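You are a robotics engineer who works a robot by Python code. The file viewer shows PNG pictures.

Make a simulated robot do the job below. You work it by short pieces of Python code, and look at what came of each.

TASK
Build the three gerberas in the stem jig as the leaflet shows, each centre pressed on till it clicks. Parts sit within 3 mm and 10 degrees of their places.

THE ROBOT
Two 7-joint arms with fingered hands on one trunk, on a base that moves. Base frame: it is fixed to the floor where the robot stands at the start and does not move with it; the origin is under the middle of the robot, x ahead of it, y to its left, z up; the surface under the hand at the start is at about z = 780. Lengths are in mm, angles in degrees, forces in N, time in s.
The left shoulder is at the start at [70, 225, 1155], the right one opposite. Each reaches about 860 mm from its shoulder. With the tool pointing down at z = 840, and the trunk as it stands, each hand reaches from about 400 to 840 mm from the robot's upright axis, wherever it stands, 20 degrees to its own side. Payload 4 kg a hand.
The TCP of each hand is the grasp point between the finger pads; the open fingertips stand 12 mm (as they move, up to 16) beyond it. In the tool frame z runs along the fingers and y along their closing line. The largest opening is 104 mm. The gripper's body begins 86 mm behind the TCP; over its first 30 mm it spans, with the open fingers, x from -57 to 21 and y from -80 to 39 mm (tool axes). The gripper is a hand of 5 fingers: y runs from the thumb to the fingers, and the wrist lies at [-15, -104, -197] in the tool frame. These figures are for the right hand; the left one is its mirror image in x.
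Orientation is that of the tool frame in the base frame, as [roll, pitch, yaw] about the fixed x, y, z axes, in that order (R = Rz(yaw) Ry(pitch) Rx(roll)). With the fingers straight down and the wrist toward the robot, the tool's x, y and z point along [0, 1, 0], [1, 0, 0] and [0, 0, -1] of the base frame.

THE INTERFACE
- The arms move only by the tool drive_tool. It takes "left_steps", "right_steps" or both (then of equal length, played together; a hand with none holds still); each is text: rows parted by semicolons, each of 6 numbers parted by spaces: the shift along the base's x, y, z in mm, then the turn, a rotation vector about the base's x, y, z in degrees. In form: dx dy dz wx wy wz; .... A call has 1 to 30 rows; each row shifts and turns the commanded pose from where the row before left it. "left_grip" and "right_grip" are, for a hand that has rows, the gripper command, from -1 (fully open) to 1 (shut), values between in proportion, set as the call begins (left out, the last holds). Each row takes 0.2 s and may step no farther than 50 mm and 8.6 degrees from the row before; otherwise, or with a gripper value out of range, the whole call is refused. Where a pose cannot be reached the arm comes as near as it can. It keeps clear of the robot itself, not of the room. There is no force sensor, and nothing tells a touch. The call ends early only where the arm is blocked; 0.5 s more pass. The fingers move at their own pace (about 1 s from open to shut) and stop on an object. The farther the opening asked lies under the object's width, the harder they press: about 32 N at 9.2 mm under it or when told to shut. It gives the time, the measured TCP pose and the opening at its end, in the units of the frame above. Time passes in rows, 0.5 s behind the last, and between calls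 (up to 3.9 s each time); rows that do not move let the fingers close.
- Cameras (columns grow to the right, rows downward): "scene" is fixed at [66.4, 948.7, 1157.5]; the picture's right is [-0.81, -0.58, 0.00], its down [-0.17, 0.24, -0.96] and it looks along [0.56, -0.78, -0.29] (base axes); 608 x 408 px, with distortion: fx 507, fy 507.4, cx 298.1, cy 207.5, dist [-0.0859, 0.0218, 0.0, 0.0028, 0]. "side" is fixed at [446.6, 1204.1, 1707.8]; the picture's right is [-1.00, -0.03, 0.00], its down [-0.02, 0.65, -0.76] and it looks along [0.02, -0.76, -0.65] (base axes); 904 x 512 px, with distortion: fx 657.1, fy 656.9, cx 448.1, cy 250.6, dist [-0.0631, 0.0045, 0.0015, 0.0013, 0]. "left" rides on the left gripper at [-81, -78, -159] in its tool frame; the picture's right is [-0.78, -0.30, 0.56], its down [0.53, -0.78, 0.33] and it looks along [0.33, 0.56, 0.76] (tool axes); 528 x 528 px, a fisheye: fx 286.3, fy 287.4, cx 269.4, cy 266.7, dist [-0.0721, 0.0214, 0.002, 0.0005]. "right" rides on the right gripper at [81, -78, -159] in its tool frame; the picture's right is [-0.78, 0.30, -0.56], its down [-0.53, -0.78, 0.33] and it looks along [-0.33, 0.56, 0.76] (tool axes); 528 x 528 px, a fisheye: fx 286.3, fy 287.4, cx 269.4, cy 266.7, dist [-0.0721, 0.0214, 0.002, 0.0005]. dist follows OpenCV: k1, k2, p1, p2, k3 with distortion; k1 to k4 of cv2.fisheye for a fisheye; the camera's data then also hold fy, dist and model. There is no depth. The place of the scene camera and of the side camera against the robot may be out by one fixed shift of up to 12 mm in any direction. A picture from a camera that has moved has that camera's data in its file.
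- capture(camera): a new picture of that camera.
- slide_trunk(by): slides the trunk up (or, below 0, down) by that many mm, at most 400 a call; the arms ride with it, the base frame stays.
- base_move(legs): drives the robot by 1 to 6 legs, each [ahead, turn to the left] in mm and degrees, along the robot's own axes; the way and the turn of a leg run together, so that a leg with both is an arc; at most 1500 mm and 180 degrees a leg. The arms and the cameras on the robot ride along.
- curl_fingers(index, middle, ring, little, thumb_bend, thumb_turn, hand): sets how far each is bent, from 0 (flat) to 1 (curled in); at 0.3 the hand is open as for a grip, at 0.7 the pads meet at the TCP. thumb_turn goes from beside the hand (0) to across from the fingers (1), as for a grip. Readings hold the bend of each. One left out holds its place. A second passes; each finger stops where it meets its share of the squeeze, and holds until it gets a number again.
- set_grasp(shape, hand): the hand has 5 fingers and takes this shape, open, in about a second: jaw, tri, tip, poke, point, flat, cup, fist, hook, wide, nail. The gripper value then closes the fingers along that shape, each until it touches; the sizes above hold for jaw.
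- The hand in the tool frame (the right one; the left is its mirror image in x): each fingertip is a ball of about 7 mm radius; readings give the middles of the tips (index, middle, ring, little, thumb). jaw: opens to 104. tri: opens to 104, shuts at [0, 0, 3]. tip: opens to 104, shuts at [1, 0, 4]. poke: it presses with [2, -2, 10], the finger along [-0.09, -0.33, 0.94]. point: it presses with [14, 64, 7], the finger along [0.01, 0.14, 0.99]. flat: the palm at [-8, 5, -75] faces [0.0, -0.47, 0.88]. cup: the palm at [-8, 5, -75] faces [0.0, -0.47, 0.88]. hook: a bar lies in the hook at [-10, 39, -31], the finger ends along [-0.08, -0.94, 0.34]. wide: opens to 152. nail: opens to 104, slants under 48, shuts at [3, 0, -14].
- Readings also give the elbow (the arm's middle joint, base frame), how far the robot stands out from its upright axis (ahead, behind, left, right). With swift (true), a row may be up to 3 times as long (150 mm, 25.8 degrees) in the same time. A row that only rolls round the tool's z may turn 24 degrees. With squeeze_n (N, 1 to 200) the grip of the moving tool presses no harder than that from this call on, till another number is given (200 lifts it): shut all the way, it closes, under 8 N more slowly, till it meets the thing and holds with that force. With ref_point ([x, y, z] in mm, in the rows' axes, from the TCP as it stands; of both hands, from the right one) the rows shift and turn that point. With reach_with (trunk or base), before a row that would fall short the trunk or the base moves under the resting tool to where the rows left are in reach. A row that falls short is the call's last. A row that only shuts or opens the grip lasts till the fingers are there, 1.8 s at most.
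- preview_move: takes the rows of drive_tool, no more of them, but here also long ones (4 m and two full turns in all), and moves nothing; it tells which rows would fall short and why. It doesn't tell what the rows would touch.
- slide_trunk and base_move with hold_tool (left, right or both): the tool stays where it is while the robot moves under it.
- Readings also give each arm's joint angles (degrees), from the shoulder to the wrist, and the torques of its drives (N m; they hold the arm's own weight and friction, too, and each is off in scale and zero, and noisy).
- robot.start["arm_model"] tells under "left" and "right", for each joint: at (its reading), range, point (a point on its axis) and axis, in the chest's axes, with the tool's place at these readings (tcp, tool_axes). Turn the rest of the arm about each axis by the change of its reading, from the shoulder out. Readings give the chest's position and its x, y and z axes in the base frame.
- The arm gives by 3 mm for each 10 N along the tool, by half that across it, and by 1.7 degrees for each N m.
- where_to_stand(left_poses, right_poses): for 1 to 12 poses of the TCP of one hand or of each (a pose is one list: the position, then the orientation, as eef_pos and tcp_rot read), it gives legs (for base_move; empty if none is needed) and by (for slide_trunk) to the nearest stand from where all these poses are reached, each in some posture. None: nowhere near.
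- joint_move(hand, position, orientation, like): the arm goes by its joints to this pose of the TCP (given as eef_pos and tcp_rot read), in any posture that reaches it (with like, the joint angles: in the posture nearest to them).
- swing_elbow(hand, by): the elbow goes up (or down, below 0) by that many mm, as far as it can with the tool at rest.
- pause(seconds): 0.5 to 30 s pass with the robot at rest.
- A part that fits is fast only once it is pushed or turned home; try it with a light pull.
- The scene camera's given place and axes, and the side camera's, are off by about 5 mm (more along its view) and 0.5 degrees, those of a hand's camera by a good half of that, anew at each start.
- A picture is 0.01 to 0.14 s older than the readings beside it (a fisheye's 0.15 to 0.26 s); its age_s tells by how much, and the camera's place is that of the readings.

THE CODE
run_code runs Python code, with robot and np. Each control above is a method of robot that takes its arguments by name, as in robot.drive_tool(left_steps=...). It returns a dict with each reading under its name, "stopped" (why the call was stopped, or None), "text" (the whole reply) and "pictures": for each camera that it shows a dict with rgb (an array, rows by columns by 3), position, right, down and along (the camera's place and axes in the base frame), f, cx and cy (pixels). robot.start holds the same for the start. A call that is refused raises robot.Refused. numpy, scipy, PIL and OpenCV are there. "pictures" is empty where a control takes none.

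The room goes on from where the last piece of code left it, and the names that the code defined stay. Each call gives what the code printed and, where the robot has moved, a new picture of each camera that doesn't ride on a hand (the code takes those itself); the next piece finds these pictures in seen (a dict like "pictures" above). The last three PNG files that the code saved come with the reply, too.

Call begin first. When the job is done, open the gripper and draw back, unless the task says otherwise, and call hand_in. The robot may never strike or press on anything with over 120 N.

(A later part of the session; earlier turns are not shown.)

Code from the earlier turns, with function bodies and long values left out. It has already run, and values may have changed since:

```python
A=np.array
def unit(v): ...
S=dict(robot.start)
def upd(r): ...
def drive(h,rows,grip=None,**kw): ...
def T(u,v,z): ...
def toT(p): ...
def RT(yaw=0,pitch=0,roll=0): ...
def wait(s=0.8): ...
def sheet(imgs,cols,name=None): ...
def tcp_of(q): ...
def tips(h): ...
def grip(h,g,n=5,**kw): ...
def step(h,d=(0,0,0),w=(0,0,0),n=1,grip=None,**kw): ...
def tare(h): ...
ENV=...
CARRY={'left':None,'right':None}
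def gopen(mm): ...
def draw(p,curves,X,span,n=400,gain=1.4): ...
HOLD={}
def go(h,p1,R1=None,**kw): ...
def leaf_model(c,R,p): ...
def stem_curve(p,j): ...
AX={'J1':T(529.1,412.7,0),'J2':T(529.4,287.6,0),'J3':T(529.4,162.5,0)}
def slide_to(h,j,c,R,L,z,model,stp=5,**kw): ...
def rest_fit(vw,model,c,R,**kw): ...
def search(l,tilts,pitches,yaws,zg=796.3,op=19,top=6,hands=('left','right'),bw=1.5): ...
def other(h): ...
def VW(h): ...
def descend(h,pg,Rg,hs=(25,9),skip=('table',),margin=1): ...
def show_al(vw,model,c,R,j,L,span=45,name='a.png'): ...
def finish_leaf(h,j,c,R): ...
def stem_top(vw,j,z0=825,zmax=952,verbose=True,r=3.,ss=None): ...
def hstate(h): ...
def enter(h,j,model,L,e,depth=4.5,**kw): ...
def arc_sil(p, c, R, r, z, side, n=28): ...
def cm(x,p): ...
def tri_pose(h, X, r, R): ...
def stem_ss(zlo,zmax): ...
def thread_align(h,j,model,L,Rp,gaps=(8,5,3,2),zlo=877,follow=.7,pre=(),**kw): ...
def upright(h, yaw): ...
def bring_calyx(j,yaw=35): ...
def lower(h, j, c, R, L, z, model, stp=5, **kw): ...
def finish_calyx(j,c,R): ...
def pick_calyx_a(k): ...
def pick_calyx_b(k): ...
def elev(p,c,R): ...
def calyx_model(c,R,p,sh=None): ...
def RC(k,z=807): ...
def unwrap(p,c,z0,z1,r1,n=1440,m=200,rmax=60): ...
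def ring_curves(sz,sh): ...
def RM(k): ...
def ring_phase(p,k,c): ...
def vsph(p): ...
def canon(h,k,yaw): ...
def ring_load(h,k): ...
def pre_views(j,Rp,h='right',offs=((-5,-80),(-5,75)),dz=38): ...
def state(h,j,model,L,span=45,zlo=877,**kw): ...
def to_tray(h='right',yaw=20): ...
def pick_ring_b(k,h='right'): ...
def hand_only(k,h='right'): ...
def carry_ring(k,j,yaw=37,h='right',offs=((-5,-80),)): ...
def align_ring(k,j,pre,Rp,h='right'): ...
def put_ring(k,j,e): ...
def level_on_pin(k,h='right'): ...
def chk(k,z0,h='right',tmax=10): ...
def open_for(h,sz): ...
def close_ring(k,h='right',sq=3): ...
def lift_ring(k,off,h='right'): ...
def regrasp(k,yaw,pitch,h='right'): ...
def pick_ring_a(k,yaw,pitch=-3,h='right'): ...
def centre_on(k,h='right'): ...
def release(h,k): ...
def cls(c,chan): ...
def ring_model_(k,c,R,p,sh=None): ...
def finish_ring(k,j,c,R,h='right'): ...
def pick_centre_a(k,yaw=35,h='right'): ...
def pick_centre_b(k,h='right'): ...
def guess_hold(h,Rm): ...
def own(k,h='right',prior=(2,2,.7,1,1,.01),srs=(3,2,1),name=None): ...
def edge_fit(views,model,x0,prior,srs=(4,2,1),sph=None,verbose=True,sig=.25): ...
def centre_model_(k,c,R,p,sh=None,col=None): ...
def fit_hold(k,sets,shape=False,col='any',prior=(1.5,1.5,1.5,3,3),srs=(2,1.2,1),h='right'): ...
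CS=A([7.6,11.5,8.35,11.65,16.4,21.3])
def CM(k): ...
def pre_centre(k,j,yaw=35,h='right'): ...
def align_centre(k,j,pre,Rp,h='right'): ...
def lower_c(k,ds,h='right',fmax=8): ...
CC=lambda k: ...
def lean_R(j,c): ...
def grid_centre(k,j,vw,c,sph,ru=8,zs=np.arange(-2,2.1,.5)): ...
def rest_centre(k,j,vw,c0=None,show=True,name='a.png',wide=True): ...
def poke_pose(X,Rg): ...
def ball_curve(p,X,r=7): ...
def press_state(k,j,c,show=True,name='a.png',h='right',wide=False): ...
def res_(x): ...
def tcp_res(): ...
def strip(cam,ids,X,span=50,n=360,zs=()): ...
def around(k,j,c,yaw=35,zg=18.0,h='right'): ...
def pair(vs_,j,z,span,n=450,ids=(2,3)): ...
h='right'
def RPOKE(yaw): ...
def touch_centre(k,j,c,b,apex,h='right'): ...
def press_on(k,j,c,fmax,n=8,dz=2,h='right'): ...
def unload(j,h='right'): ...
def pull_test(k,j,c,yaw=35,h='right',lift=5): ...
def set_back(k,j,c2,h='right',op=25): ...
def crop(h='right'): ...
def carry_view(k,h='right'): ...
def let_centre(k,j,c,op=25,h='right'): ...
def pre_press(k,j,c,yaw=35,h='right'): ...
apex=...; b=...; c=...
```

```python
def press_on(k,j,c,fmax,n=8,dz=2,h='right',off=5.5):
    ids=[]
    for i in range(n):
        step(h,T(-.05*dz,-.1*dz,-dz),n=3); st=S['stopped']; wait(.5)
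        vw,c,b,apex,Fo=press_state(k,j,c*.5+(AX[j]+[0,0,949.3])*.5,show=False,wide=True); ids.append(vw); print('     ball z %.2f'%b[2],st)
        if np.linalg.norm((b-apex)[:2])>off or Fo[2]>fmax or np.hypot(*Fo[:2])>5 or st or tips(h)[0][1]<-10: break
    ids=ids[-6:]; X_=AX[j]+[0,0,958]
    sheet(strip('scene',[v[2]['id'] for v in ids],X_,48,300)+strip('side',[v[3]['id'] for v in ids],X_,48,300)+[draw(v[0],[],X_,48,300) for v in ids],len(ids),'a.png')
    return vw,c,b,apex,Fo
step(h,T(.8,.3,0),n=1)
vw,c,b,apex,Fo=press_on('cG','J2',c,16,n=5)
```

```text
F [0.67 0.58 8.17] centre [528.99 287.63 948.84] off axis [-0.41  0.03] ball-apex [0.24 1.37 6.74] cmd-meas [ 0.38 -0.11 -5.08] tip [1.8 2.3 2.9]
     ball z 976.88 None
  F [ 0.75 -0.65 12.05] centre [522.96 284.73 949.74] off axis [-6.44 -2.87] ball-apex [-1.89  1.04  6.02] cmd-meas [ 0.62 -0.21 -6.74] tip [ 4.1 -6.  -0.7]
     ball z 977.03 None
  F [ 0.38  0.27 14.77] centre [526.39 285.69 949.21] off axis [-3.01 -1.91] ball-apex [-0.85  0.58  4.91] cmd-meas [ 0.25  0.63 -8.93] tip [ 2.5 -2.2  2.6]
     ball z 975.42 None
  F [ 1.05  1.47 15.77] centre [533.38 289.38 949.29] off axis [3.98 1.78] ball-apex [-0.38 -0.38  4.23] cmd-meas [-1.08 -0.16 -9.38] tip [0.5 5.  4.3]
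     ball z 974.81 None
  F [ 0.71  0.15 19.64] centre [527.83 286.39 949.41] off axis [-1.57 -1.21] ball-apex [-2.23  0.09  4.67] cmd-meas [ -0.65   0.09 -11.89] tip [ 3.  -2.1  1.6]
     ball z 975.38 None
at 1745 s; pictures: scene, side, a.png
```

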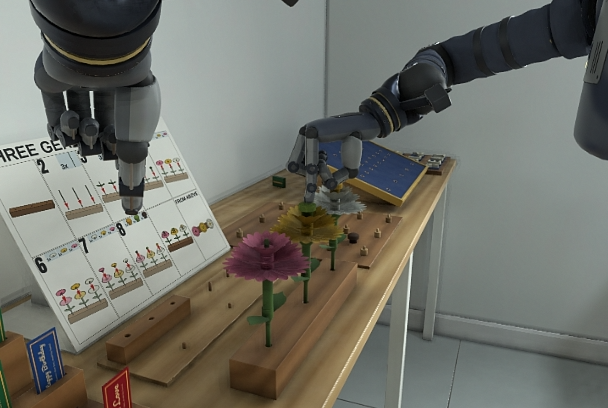

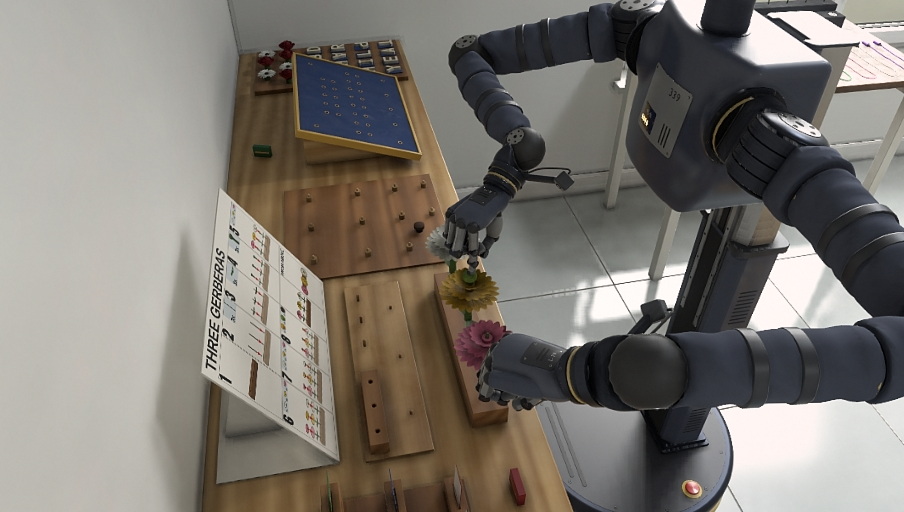

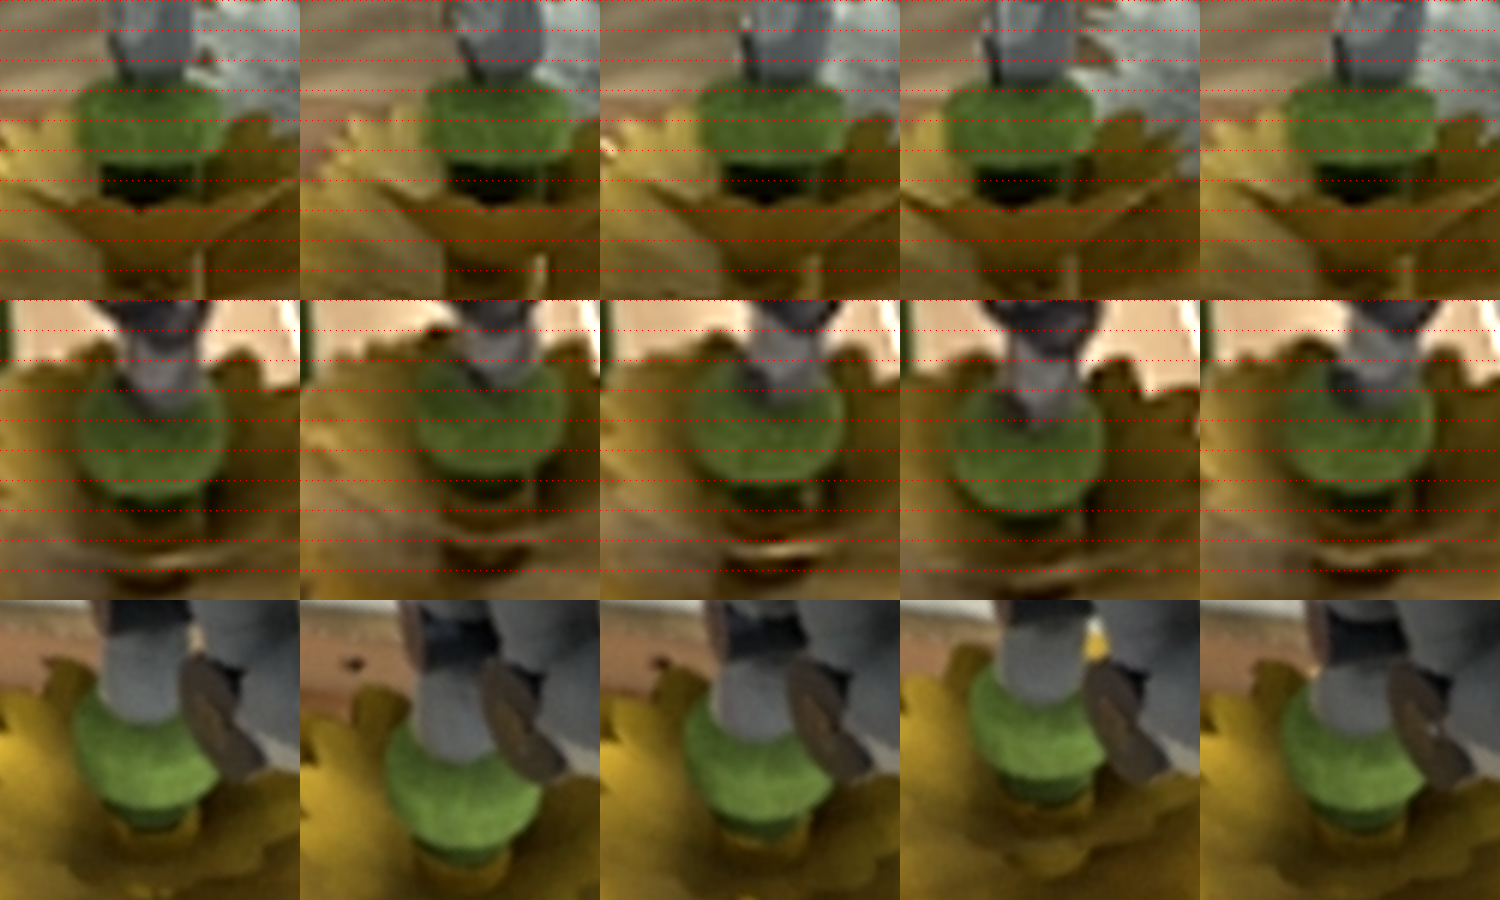

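```python
vw,c,b,apex,Fo=press_on('cG','J2',c,29.5,n=4,dz=2.3,off=4.5)
unload('J2'); vw=VW(h); c,R=rest_centre('cG','J2',vw,name='b.png')
```

```text
F [ 0.92  0.72 22.19] centre [533.85 289.7  949.49] off axis [4.45 2.1 ] ball-apex [-0.7   0.06  3.25] cmd-meas [ -0.48  -0.66 -13.53] tip [0.4 5.9 5.4]
     ball z 974.03 None
  F [ 0.37  0.73 26.49] centre [530.78 288.74 950.22] off axis [1.38 1.14] ball-apex [-4.18 -1.1   3.47] cmd-meas [  0.57  -1.17 -15.86] tip [1.9 0.5 2.3]
     ball z 974.98 None
  F [ 0.83  1.37 29.18] centre [531.81 289.56 949.66] off axis [2.41 1.96] ball-apex [-3.04 -1.14  2.73] cmd-meas [  0.47  -0.96 -17.48] tip [1.5 2.7 3.9]
     ball z 973.68 None
  F [ 1.43  2.02 32.52] centre [527.19 287.59 950.88] off axis [-2.21 -0.01] ball-apex [-2.36 -0.13  2.69] cmd-meas [ -0.28  -1.84 -20.9 ] tip [ 3.1 -2.2  1.9]
     ball z 974.87 None
   [ 0.16 -0.12 16.43] [1.7 1.8 4. ]
   [0.73 0.28 6.53] [ 2.  -0.1  3.7]
  grid [525.19 282.96 949.8 ]
  fit right[18, 8, 6, 7] 0.14; left[17, 8, 5, 5] 0.14; scene[18, 8, 7, 9] 0.22; side[17, 8, 6, 8] 0.21; sd [0.06 0.05 0.07]
  centre cG [525.74 283.57 949.96] off axis [-3.66 -4.03]
at 1765 s; pictures: scene, side, a.png, b.png
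```

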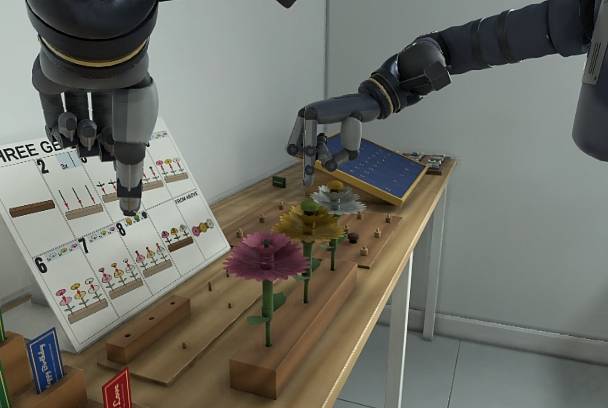

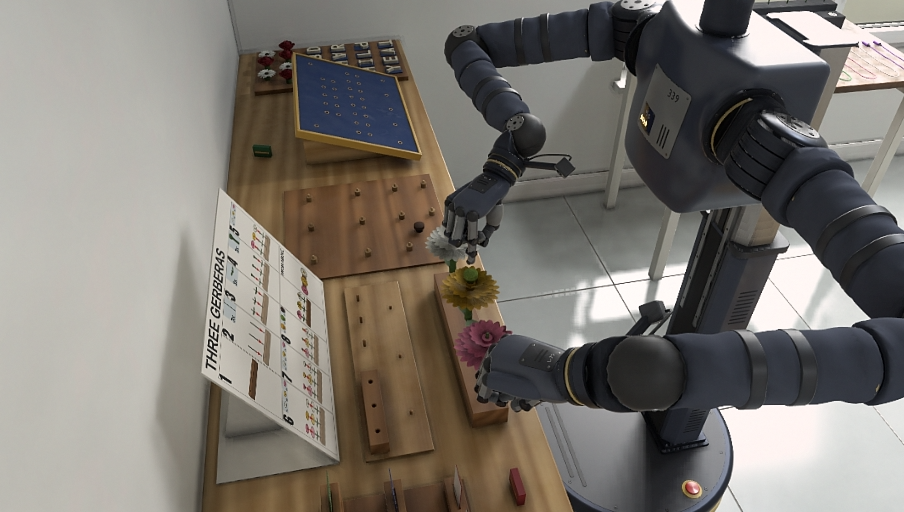

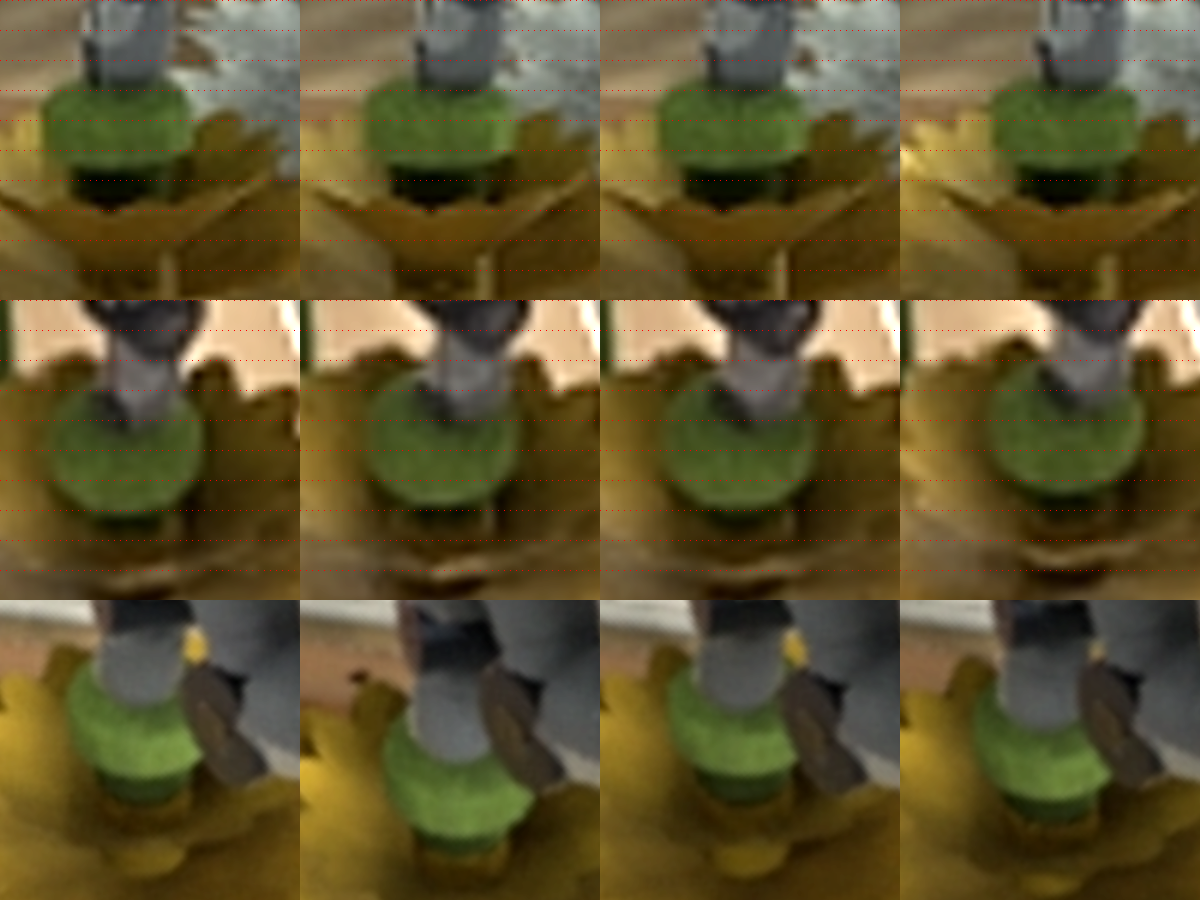

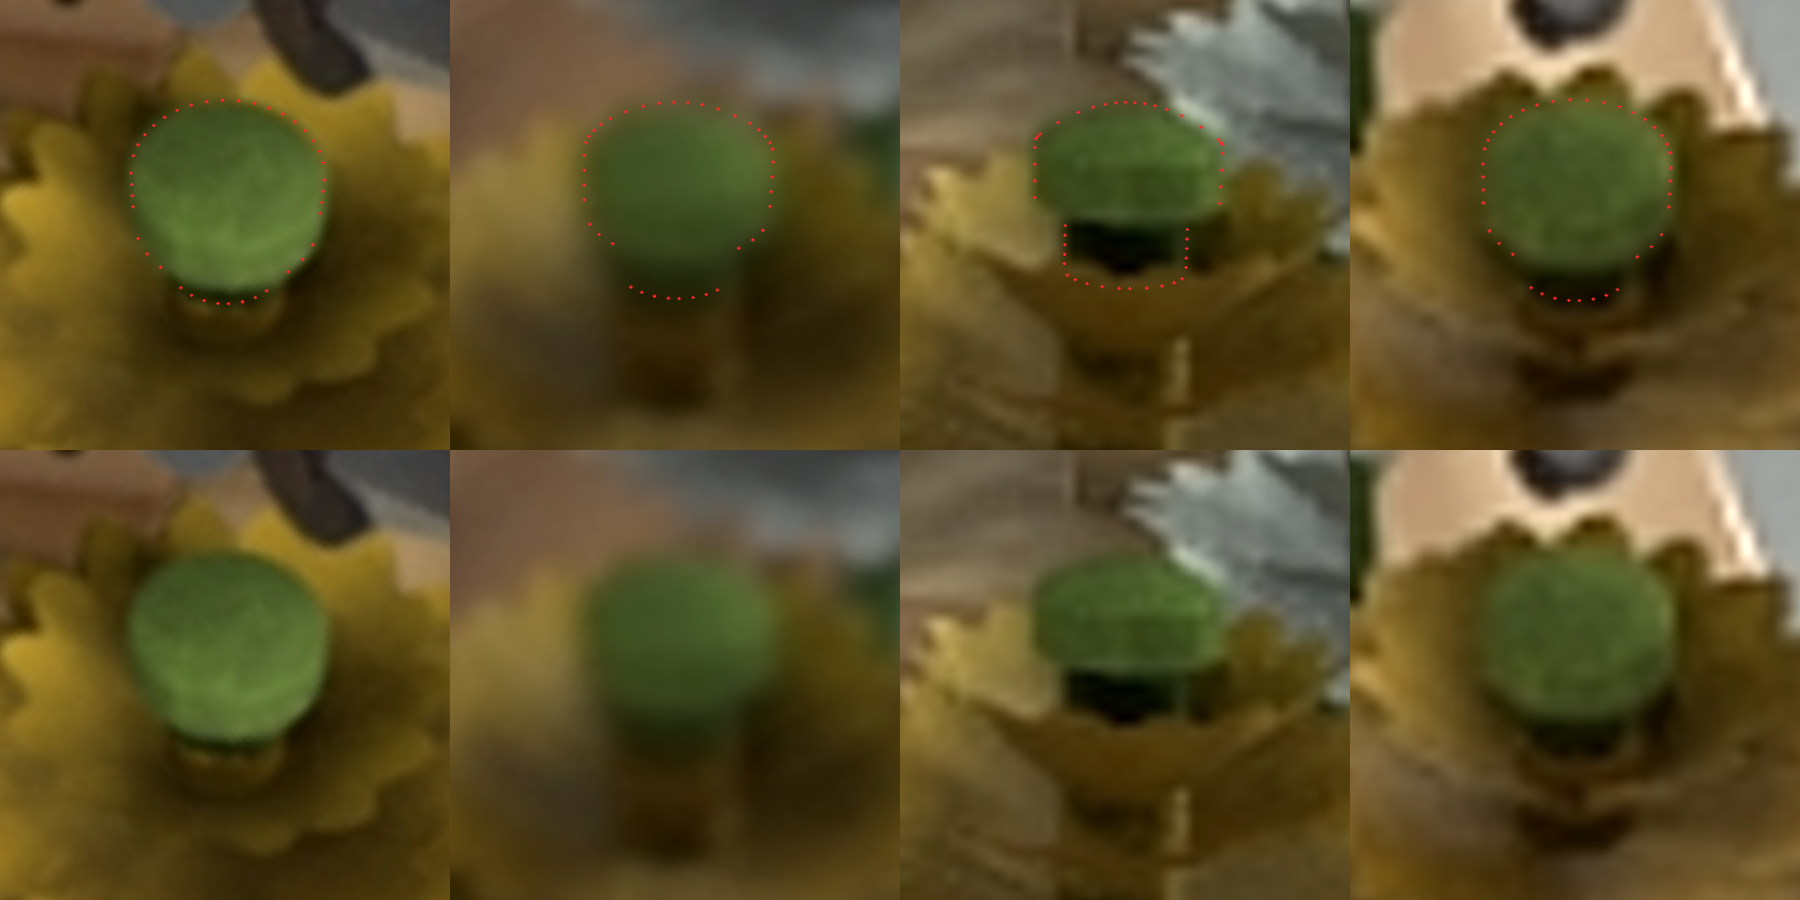

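```python
vwa,vwb,c,c2=pull_test('cG','J2',c)
```

```text
right [ 530.2   286.36 1034.8 ] clear ((35.6, 'rYs', 'thb2'), (192.5, 'cY', 'fore'), 246, np.float64(0.0)) fore now (224.9, 'cY') q [ 92.  16. -92. 111.  58. -71.  66.] elb [ 459.  -96. 1241.] open 0.2
right open 24.3 bend [0.6, 0.6, 0.95, 0.96, 0.61, 1.0] tips [[9.6, 19.7, 3.9], [-8.9, 20.0, 4.1], [-25.7, -7.0, -55.9], [-36.5, -8.4, -62.0], [-0.3, -20.2, 3.1]]
right [525.71 283.95 990.6 ] clear ((20.8, 'rYs', 'idx2'), (185.2, 'cY', 'fore'), 250, np.float64(0.0)) fore now (185.5, 'cY') q [ 88.  16. -96. 112.  51. -68.  70.] elb [ 464.  -95. 1220.] open 24.3
  above [0.72 0.05 6.42]
  fit right[18, 6, 4] 0.33; left[18, 7, 4, 3] 0.41; scene[18, 8, 6, 10] 0.29; side[11, 4, 3, 4] 0.12; sd [0.08 0.08 0.09]
  centre cG [525.79 284.07 950.  ] off axis [-3.61 -3.53]
  force [0.53 0.2  0.4 ] in tool [-0.47 -0.52 19.99]
right open 15.4 bend [0.64, 0.63, 0.99, 1.0, 0.65, 1.0] tips [[9.1, 14.8, 4.1], [-8.5, 15.5, 3.9], [-25.0, -5.1, -61.9], [-36.7, -7.4, -66.2], [-0.4, -16.2, 3.2]]
  grid [526.4  284.44 949.5 ]
  fit right[16, 3, 3] 0.22; left[12, 3, 3, 4] 0.42; scene[14, 4, 8, 10] 0.24; side[10, 4, 3, 2] 0.40; sd [0.09 0.08 0.11]
  centre cG [526.96 284.35 949.5 ] off axis [-2.44 -3.25]
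[-0.89  0.63 20.51]
  fit right[16, 3, 3] 0.25; left[13, 4, 3, 3] 0.25; scene[12, 4, 10, 10] 0.16; side[10, 4, 3, 2] 0.41; sd [0.13 0.15 0.1  0.6  0.59 0.01]
  part [528.74 286.54 949.55] rot [ 1.09 -0.87  0.  ] in tool [-0.74  0.36 20.08]
force [-0.24 -1.02 -0.75]
  fit right[16, 3, 3] 0.59; left[12, 4, 3, 6] 0.34; scene[12, 4, 9, 10] 0.21; side[10, 4, 3, 3] 0.36; sd [0.14 0.16 0.11 0.59 0.58 0.01]
  part [528.88 287.41 953.27] rot [ 0.67 -0.32  0.03] in tool [-0.3   0.17 20.75]
at 1786 s; pictures: scene, side, a.png
```

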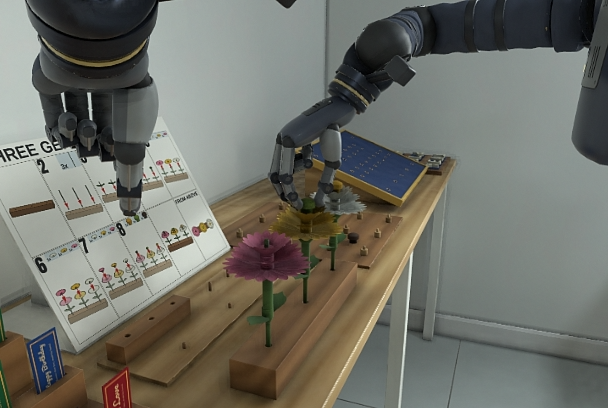

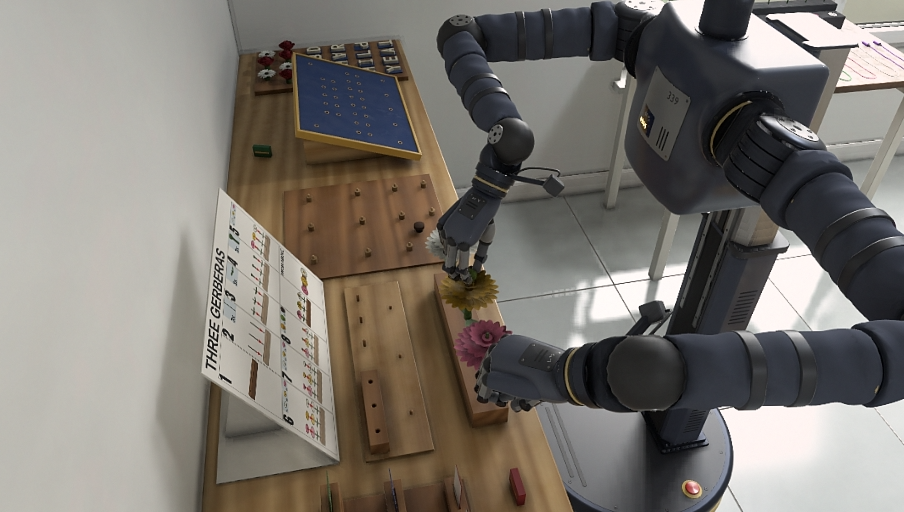

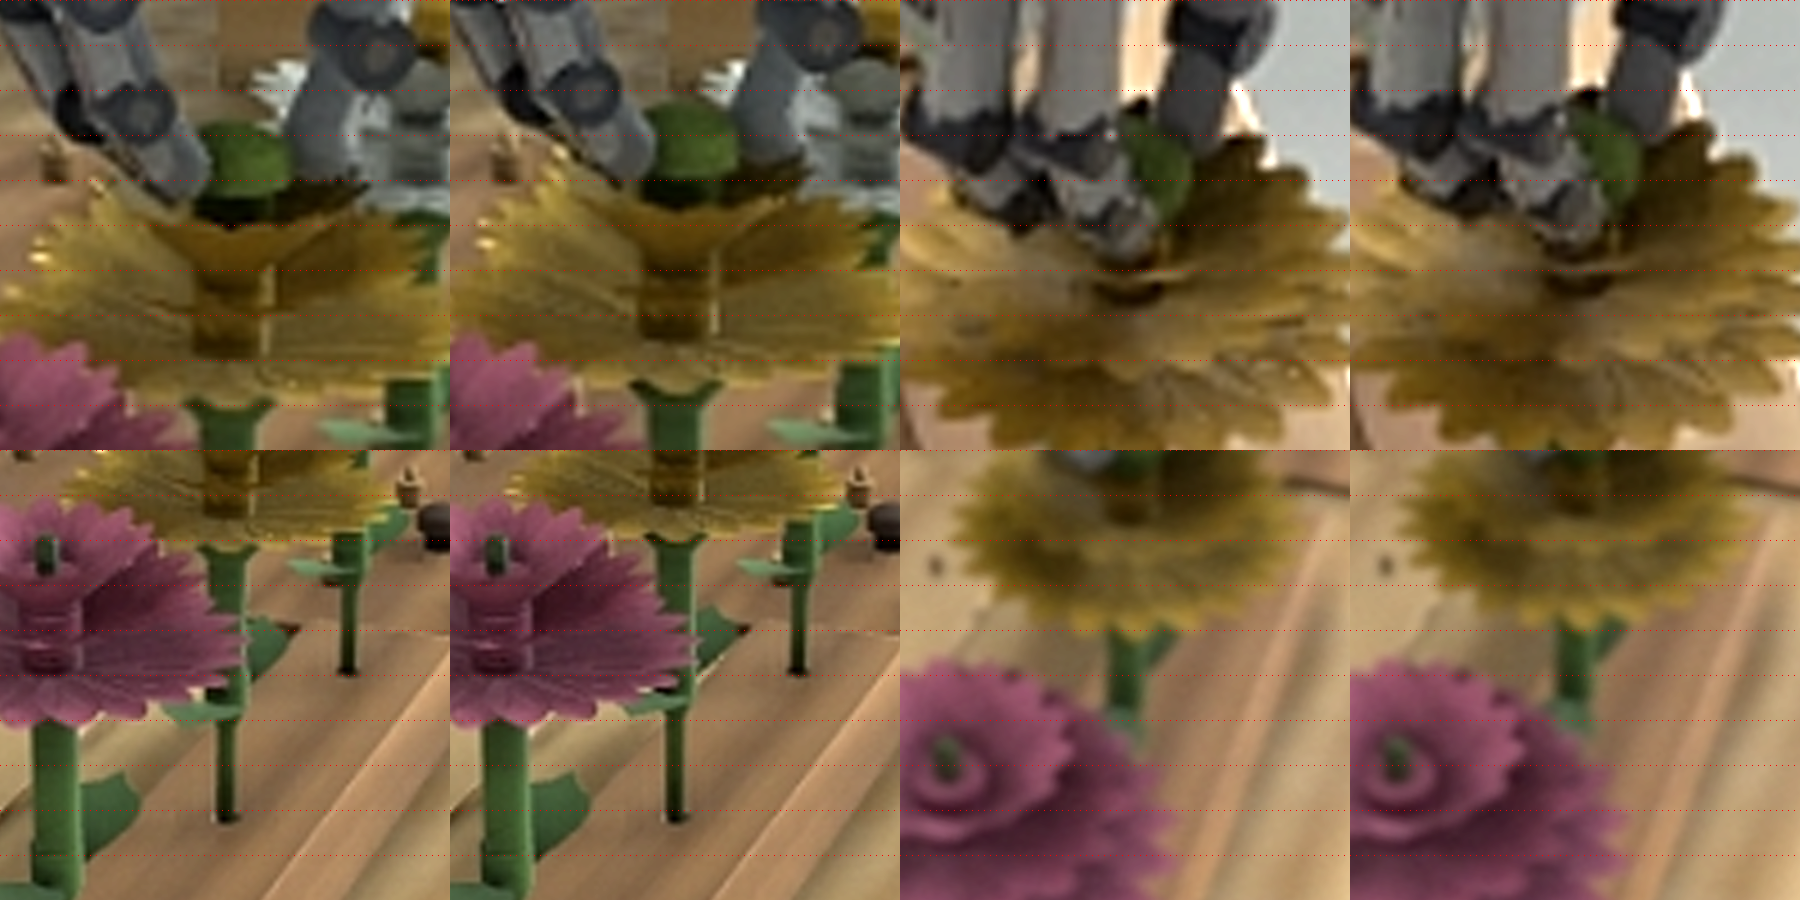

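```python
c,R=set_back('cG','J2',c2)
u_,v_,_z=toT(AX['J2']); ENV['cG']=('c',u_,v_,15,949,972)
to_tray(); pick_centre_a('cD',30)
```

```text
fit right[16, 1, 3] 0.14; left[13, 4, 3, 5] 0.39; scene[12, 4, 10, 10] 0.20; side[8, 4, 3, 2] 0.30; sd [0.13 0.15 0.1  0.62 0.6  0.01]
  part [530.26 287.89 950.14] rot [0.52 0.35 0.04] in tool [-0.91  0.73 20.51]
[ 0.04  0.6  -1.93]
right open 23.5 bend [0.6, 0.6, 0.95, 0.96, 0.61, 1.0] tips [[8.3, 20.5, 4.1], [-8.2, 19.5, 4.5], [-25.0, -7.6, -55.4], [-35.9, -7.9, -61.8], [0.0, -21.3, 3.6]]
  grid [528.94 286.66 949.64]
  fit right[18, 7, 4, 8] 0.36; left[18, 8, 6, 5] 0.41; scene[18, 8, 10, 10] 0.27; side[10, 4, 3, 4] 0.32; sd [0.07 0.07 0.09]
  centre cG [529.49 286.59 949.8 ] off axis [ 0.09 -1.01]
[-1.56 -0.83 20.66]
  grid [529.49 286.59 949.8 ]
  fit right[18, 7, 4] 0.31; left[18, 5, 4, 6] 0.40; scene[18, 8, 10, 10] 0.24; side[11, 4, 3, 4] 0.31; sd [0.08 0.07 0.09]
  centre cG [529.73 286.38 949.69] off axis [ 0.33 -1.22]
  grid [529.24 286.5  949.69]
  fit right[17, 7, 5] 0.19; left[14, 5, 5, 7] 0.19; scene[18, 8, 9, 10] 0.23; side[10, 4, 3, 8] 0.33; sd [0.08 0.06 0.08]
  centre cG [529.88 286.31 949.45] off axis [ 0.48 -1.29]
  grid [529.4  286.42 949.45]
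  fit right[17, 8, 6] 0.22; left[17, 8, 6, 5] 0.26; scene[18, 8, 9, 10] 0.27; side[13, 7, 6, 8] 0.26; sd [0.07 0.06 0.08]
  centre cG [529.6  286.92 949.87] off axis [ 0.2  -0.68]
right [ 529.57  286.3  1040.7 ] clear ((34.7, 'cG', 'idx2'), (230.3, 'cY', 'fore'), 247, np.float64(0.0)) fore now (230.3, 'cY') q [ 94.  16. -92. 112.  59. -71.  67.] elb [ 463.  -96. 1248.] open 23.5
right [ 680.08  -59.9  1028.7 ] clear ((56.6, 'cY', 'thb2'), (223.7, 'cY', 'fore'), 279, np.float64(0.0)) fore now (295.6, 'blue') q [ 91.  57. -92.  96.  76. -54.  24.] elb [ 334. -288. 1236.] open 23.5
right [557.25 -65.37 901.8 ] clear ((86.5, 'cD', 'idx2'), (224.3, 'blue', 'fore'), 563, np.float64(0.0)) fore now (224.0, 'blue') q [  79.   71. -102.  116.   59.  -37.   28.] elb [ 261. -332. 1200.] open 23.5
right open 31.8 bend [0.56, 0.56, 0.95, 0.96, 0.57, 1.0] tips [[8.1, 25.6, 3.7], [-9.1, 25.3, 3.6], [-25.0, -7.6, -55.4], [-35.9, -7.9, -61.8], [0.2, -25.9, 2.6]]
right [557.92 -63.88 853.1 ] clear ((38.3, 'cD', 'mid2'), (192.2, 'blue', 'fore'), 605, np.float64(0.0)) fore now (192.2, 'blue') q [  72.   68. -102.  111.   52.  -32.   31.] elb [ 270. -322. 1181.] open 32.0
right [559.22 -66.15 825.  ] clear ((30.0, 'pegPs', 'idx2'), (176.1, 'blue', 'fore'), 611, np.float64(0.0)) fore now (174.6, 'blue') q [  68.   66. -102.  108.   48.  -29.   33.] elb [ 275. -321. 1172.] open 32.0
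  servo [-0.98  0.41 -0.07] [-0.05 -0.   -0.22] 27
  servo [ 0.11 -0.24  0.44] [-0.08  0.01 -0.24] 27
at grasp, off [ 0.12 -0.25  1.19] force [ 2.23  1.31 -1.63]
  centre err [-0.11  0.09 -0.9 ] 24
  centre err [-0.06 -0.55 -0.05] 23
  fit right[15, 8, 6, 8] 0.24; left[11, 4, 6] 0.21; scene[18, 8, 10, 10] 0.13; side[18, 5, 4, 8] 0.12; sd [0.1  0.1  0.11 0.29 0.29 0.01]
  part [558.74 -64.89 785.54] rot [  0.15   0.06 -13.6 ] in tool [-0.78  0.25 17.34]
[[8.1, 25.6, 3.7], [-9.1, 25.3, 3.6], [-25.0, -7.6, -55.4], [-35.9, -7.9, -61.8], [0.2, -25.9, 2.6]]
at 1820 s; pictures: scene, side, b.png, a.png
```

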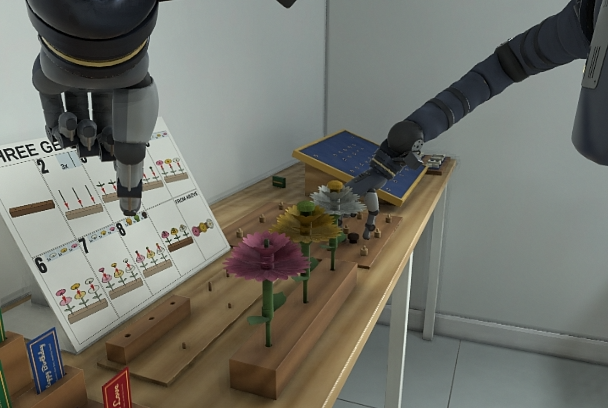

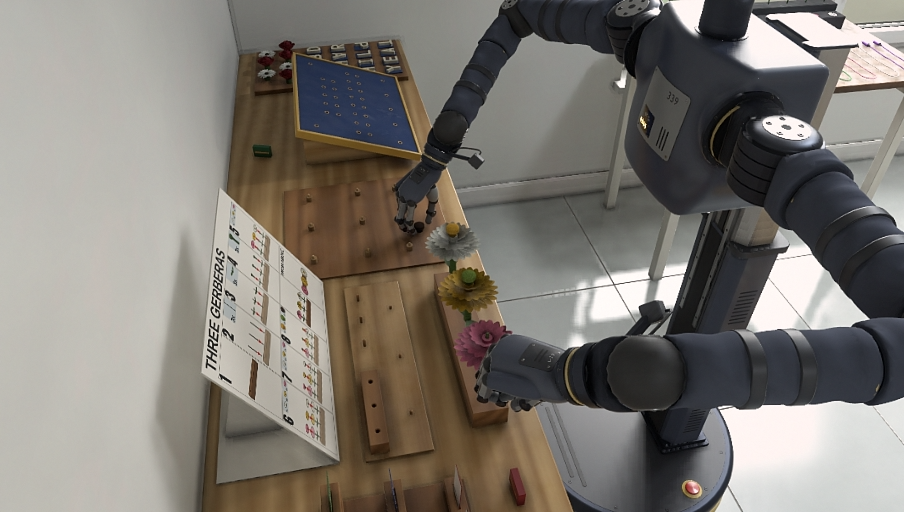

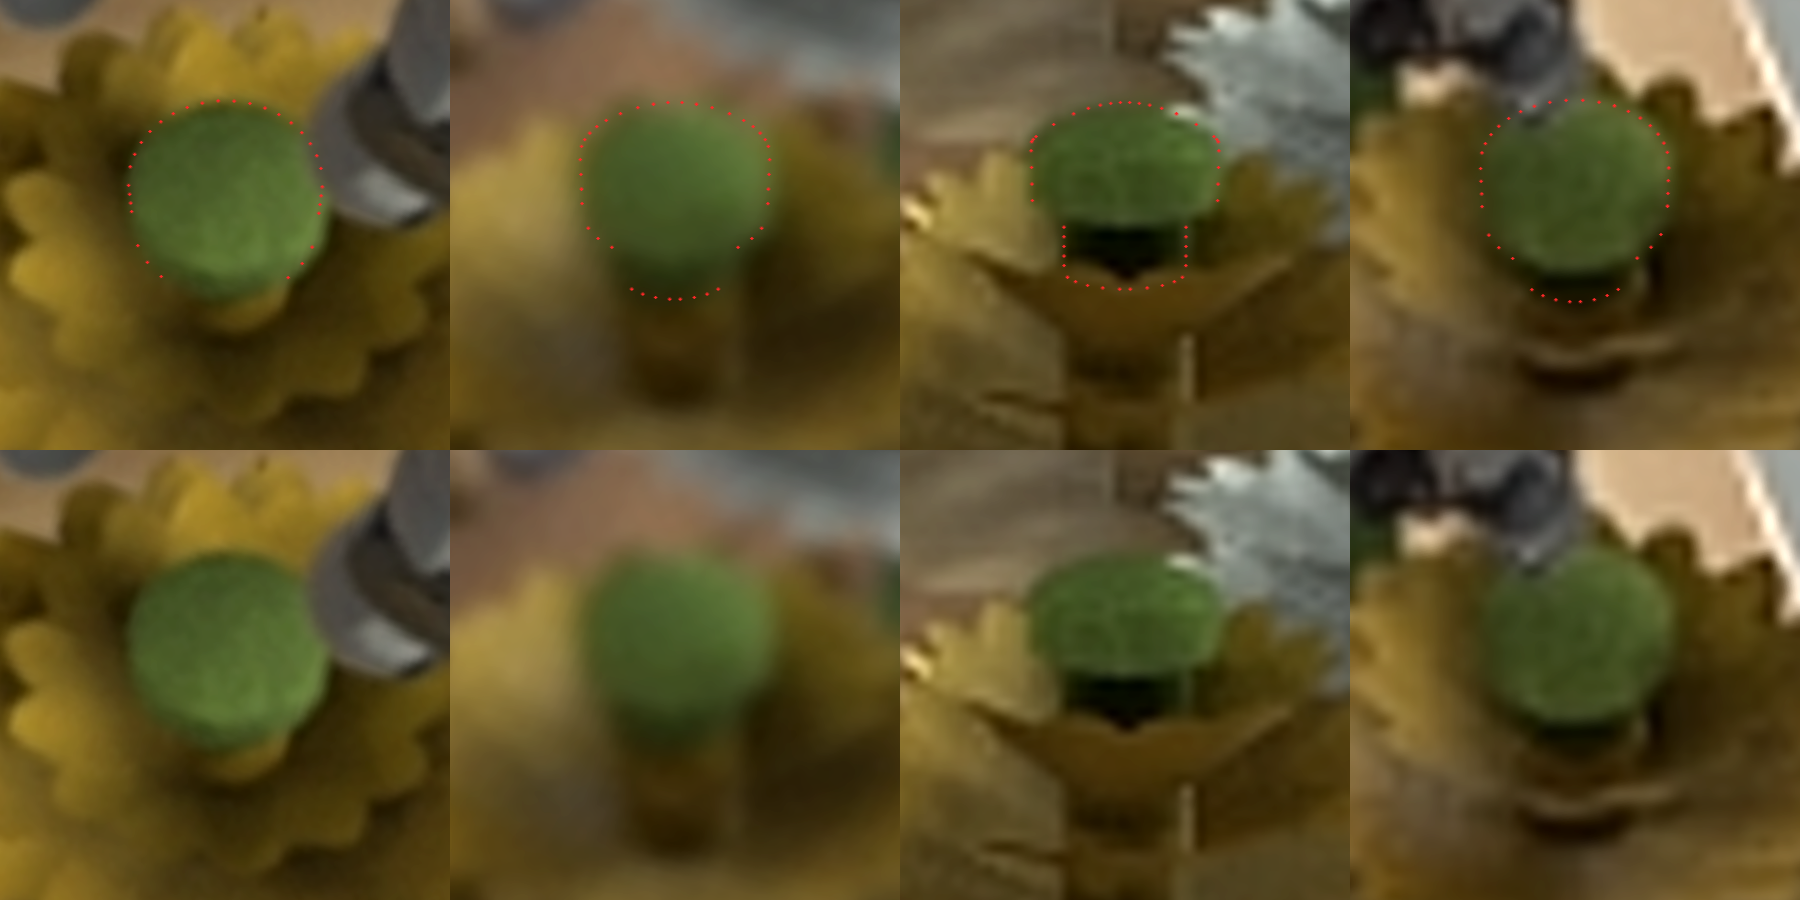

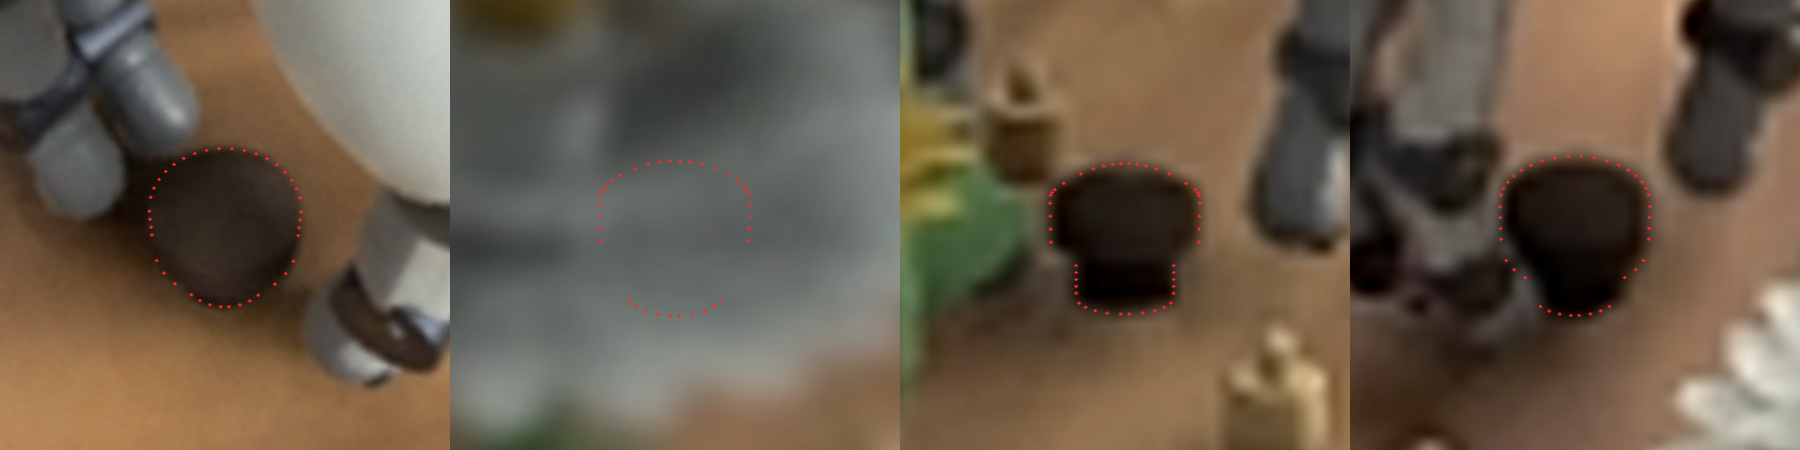

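```python
ims=[]
grip(h,1,n=10,squeeze_n=4); ims.append(crop())
step(h,[0,0,4],n=3); ims.append(crop()); step(h,[0,0,8],n=3); ims.append(crop()); print(S['right_opening'],tips(h)[[0,1,4]])
HOLD[h]=(A([0,-1,17.3]),RT(30).T)
ims.append(own('cD',prior=(1.5,1.5,.5,1,1,.01),srs=(2.5,1.5,1)))
_=sheet(ims,4,'a.png')
```

```text
right open 15.1 bend [0.63, 0.63, 1.0, 1.0, 0.65, 1.0] tips [[9.2, 14.6, 4.1], [-9.2, 16.2, 3.5], [-25.0, -5.9, -61.9], [-35.9, -5.7, -68.6], [0.2, -15.9, 3.6]]
16.0 [[  8.7  15.9   4.2]
 [ -9.2  16.2   3.5]
 [  1.2 -16.1   2.5]]
  fit right[17, 4, 3, 8] 0.15; sd [0.3  0.18 0.4  0.75 0.88 0.01]
  own [ 0.34 -0.18 16.43] axis [-0.89  0.62] [[8.7, 15.9, 4.2], [-9.2, 16.2, 3.5], [1.2, -16.1, 2.5]]
at 1827 s; pictures: scene, side, a.png
```

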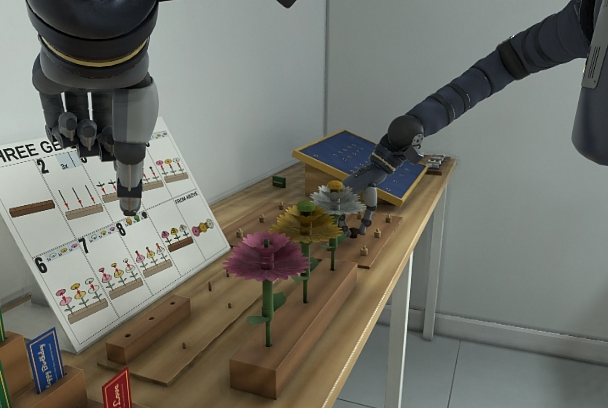

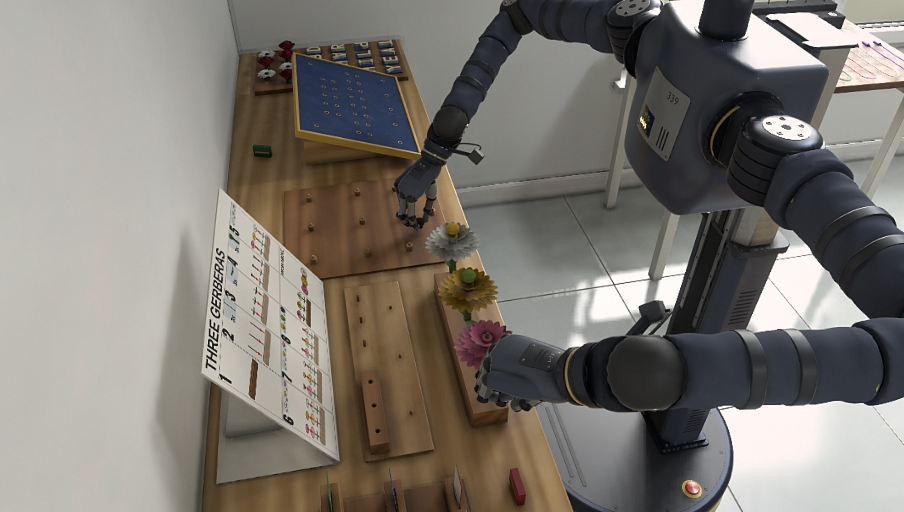

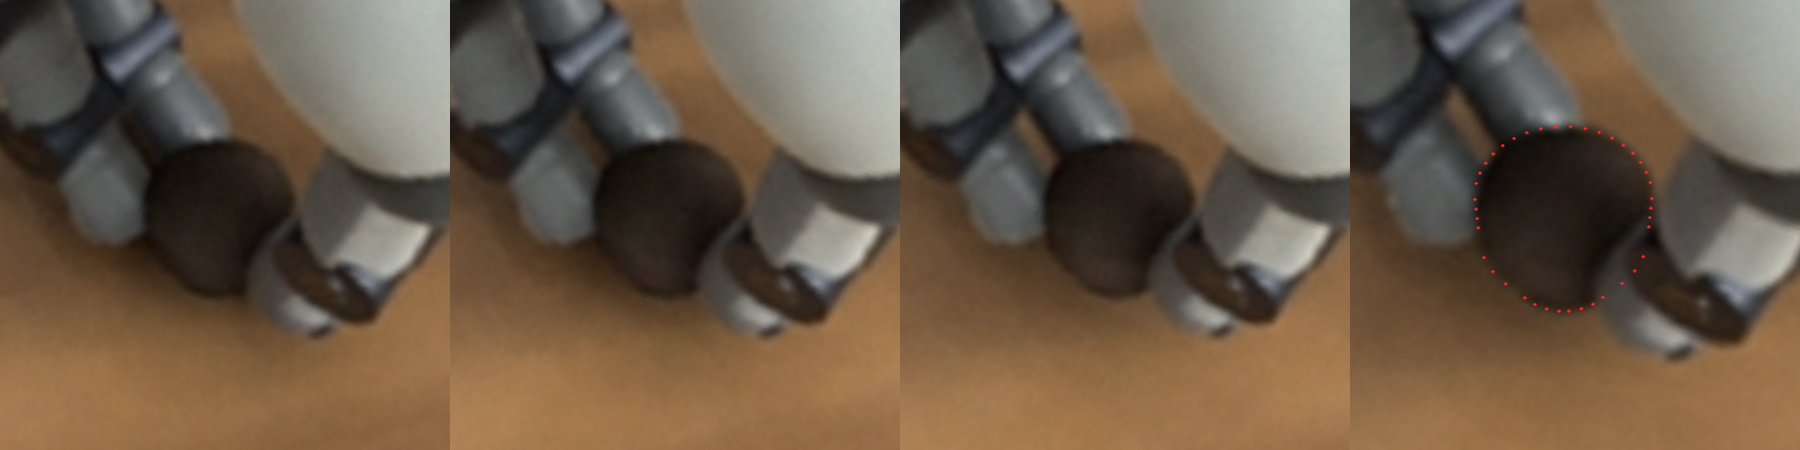

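```python
VH=carry_view('cD')
fit_hold('cD',VH,srs=(2,1.5)); _=fit_hold('cD',VH,srs=(1.2,1,1))
```

```text
right [561.98 -29.68 901.5 ] clear ((50.0, 'table', 'load'), (213.4, 'blue', 'fore'), 560, np.float64(0.0)) fore now (226.0, 'rWm') q [ 76.  66. -99. 117.  54. -40.  34.] elb [ 284. -316. 1190.] open 16.5
right [ 598.38   -0.42 1031.8 ] clear ((91.7, 'pegPs', 'load'), (239.7, 'rWm', 'fore'), 534, np.float64(0.0)) fore now (296.3, 'cY') q [ 89.  61. -91. 113.  77. -54.  21.] elb [ 314. -303. 1232.] open 16.9
right [ 599.22  328.82 1039.3 ] clear ((66.7, 'cY', 'thb2'), (219.7, 'cY', 'fore'), 207, np.float64(0.0)) fore now (218.4, 'cY') q [ 89.   7. -90.  92.  60. -67.  56.] elb [ 470.  -47. 1239.] open 15.6
right [ 560.82  432.04 1029.9 ] clear ((53.7, 'rPs', 'load'), (212.6, 'cY', 'fore'), 101, np.float64(0.0)) fore now (215.0, 'cY') q [ 90. -10. -92.  80.  58. -68.  61.] elb [ 462.   49. 1235.] open 16.0
right [ 560.03  430.07 1029.3 ] clear ((53.6, 'rPs', 'load'), (202.0, 'cY', 'fore'), 98, np.float64(0.0)) fore now (201.2, 'cY') q [ 86.  -6. -88.  77.  74. -57.  20.] elb [ 465.   24. 1216.] open 16.2
right [ 599.84  400.28 1029.4 ] clear ((53.5, 'rPs', 'load'), (204.7, 'cY', 'fore'), 105, np.float64(0.0)) fore now (214.8, 'cG') q [ 90. -11. -92.  76.  54. -79.  79.] elb [ 457.   57. 1240.] open 16.7
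  fit right[16, 4, 3, 8] 0.15; left[16, 4, 4, 8] 0.48; scene[15, 4, 10, 10] 0.13; side[9, 4, 3, 3] 0.25; right[16, 4, 3, 8] 0.28; left[14, 4, 3, 7] 0.39; scene[12, 4, 10, 7] 0.15; side[1, 0, 0, 3] 0.19; right[16, 4, 3, 8] 0.17; left[12, 4, 4, 10] 0.34; scene[15, 4, 10, 10] 0.18; side[17, 4, 3, 8] 0.11; sd [0.11 0.1  0.14 0.43 0.48 0.  ]
hold [ 0.42  0.01 16.22] axis [-3.72 -0.14] shape [ 7.6  11.5   8.35 11.65 16.4  21.3 ] d [-0.53  0.63 -0.11 -0.7   0.4  -0.24  0.07  0.   -0.76]
  fit right[16, 4, 3, 8] 0.15; left[16, 3, 4, 8] 0.46; scene[15, 4, 10, 10] 0.13; side[9, 4, 3, 3] 0.22; right[16, 4, 3, 8] 0.25; left[11, 4, 3, 7] 0.32; scene[12, 4, 10, 7] 0.15; side[1, 0, 0, 3] 0.12; right[16, 4, 3, 8] 0.18; left[12, 4, 4, 10] 0.34; scene[15, 4, 10, 10] 0.17; side[17, 4, 3, 8] 0.12; sd [0.11 0.1  0.14 0.42 0.48 0.  ]
hold [ 0.44  0.04 16.23] axis [-3.98 -0.3 ] shape [ 7.6  11.5   8.35 11.65 16.4  21.3 ] d [-0.55  0.62 -0.11 -0.67  0.43 -0.26  0.07  0.03 -0.76]
at 1842 s; pictures: scene, side, a.png
```

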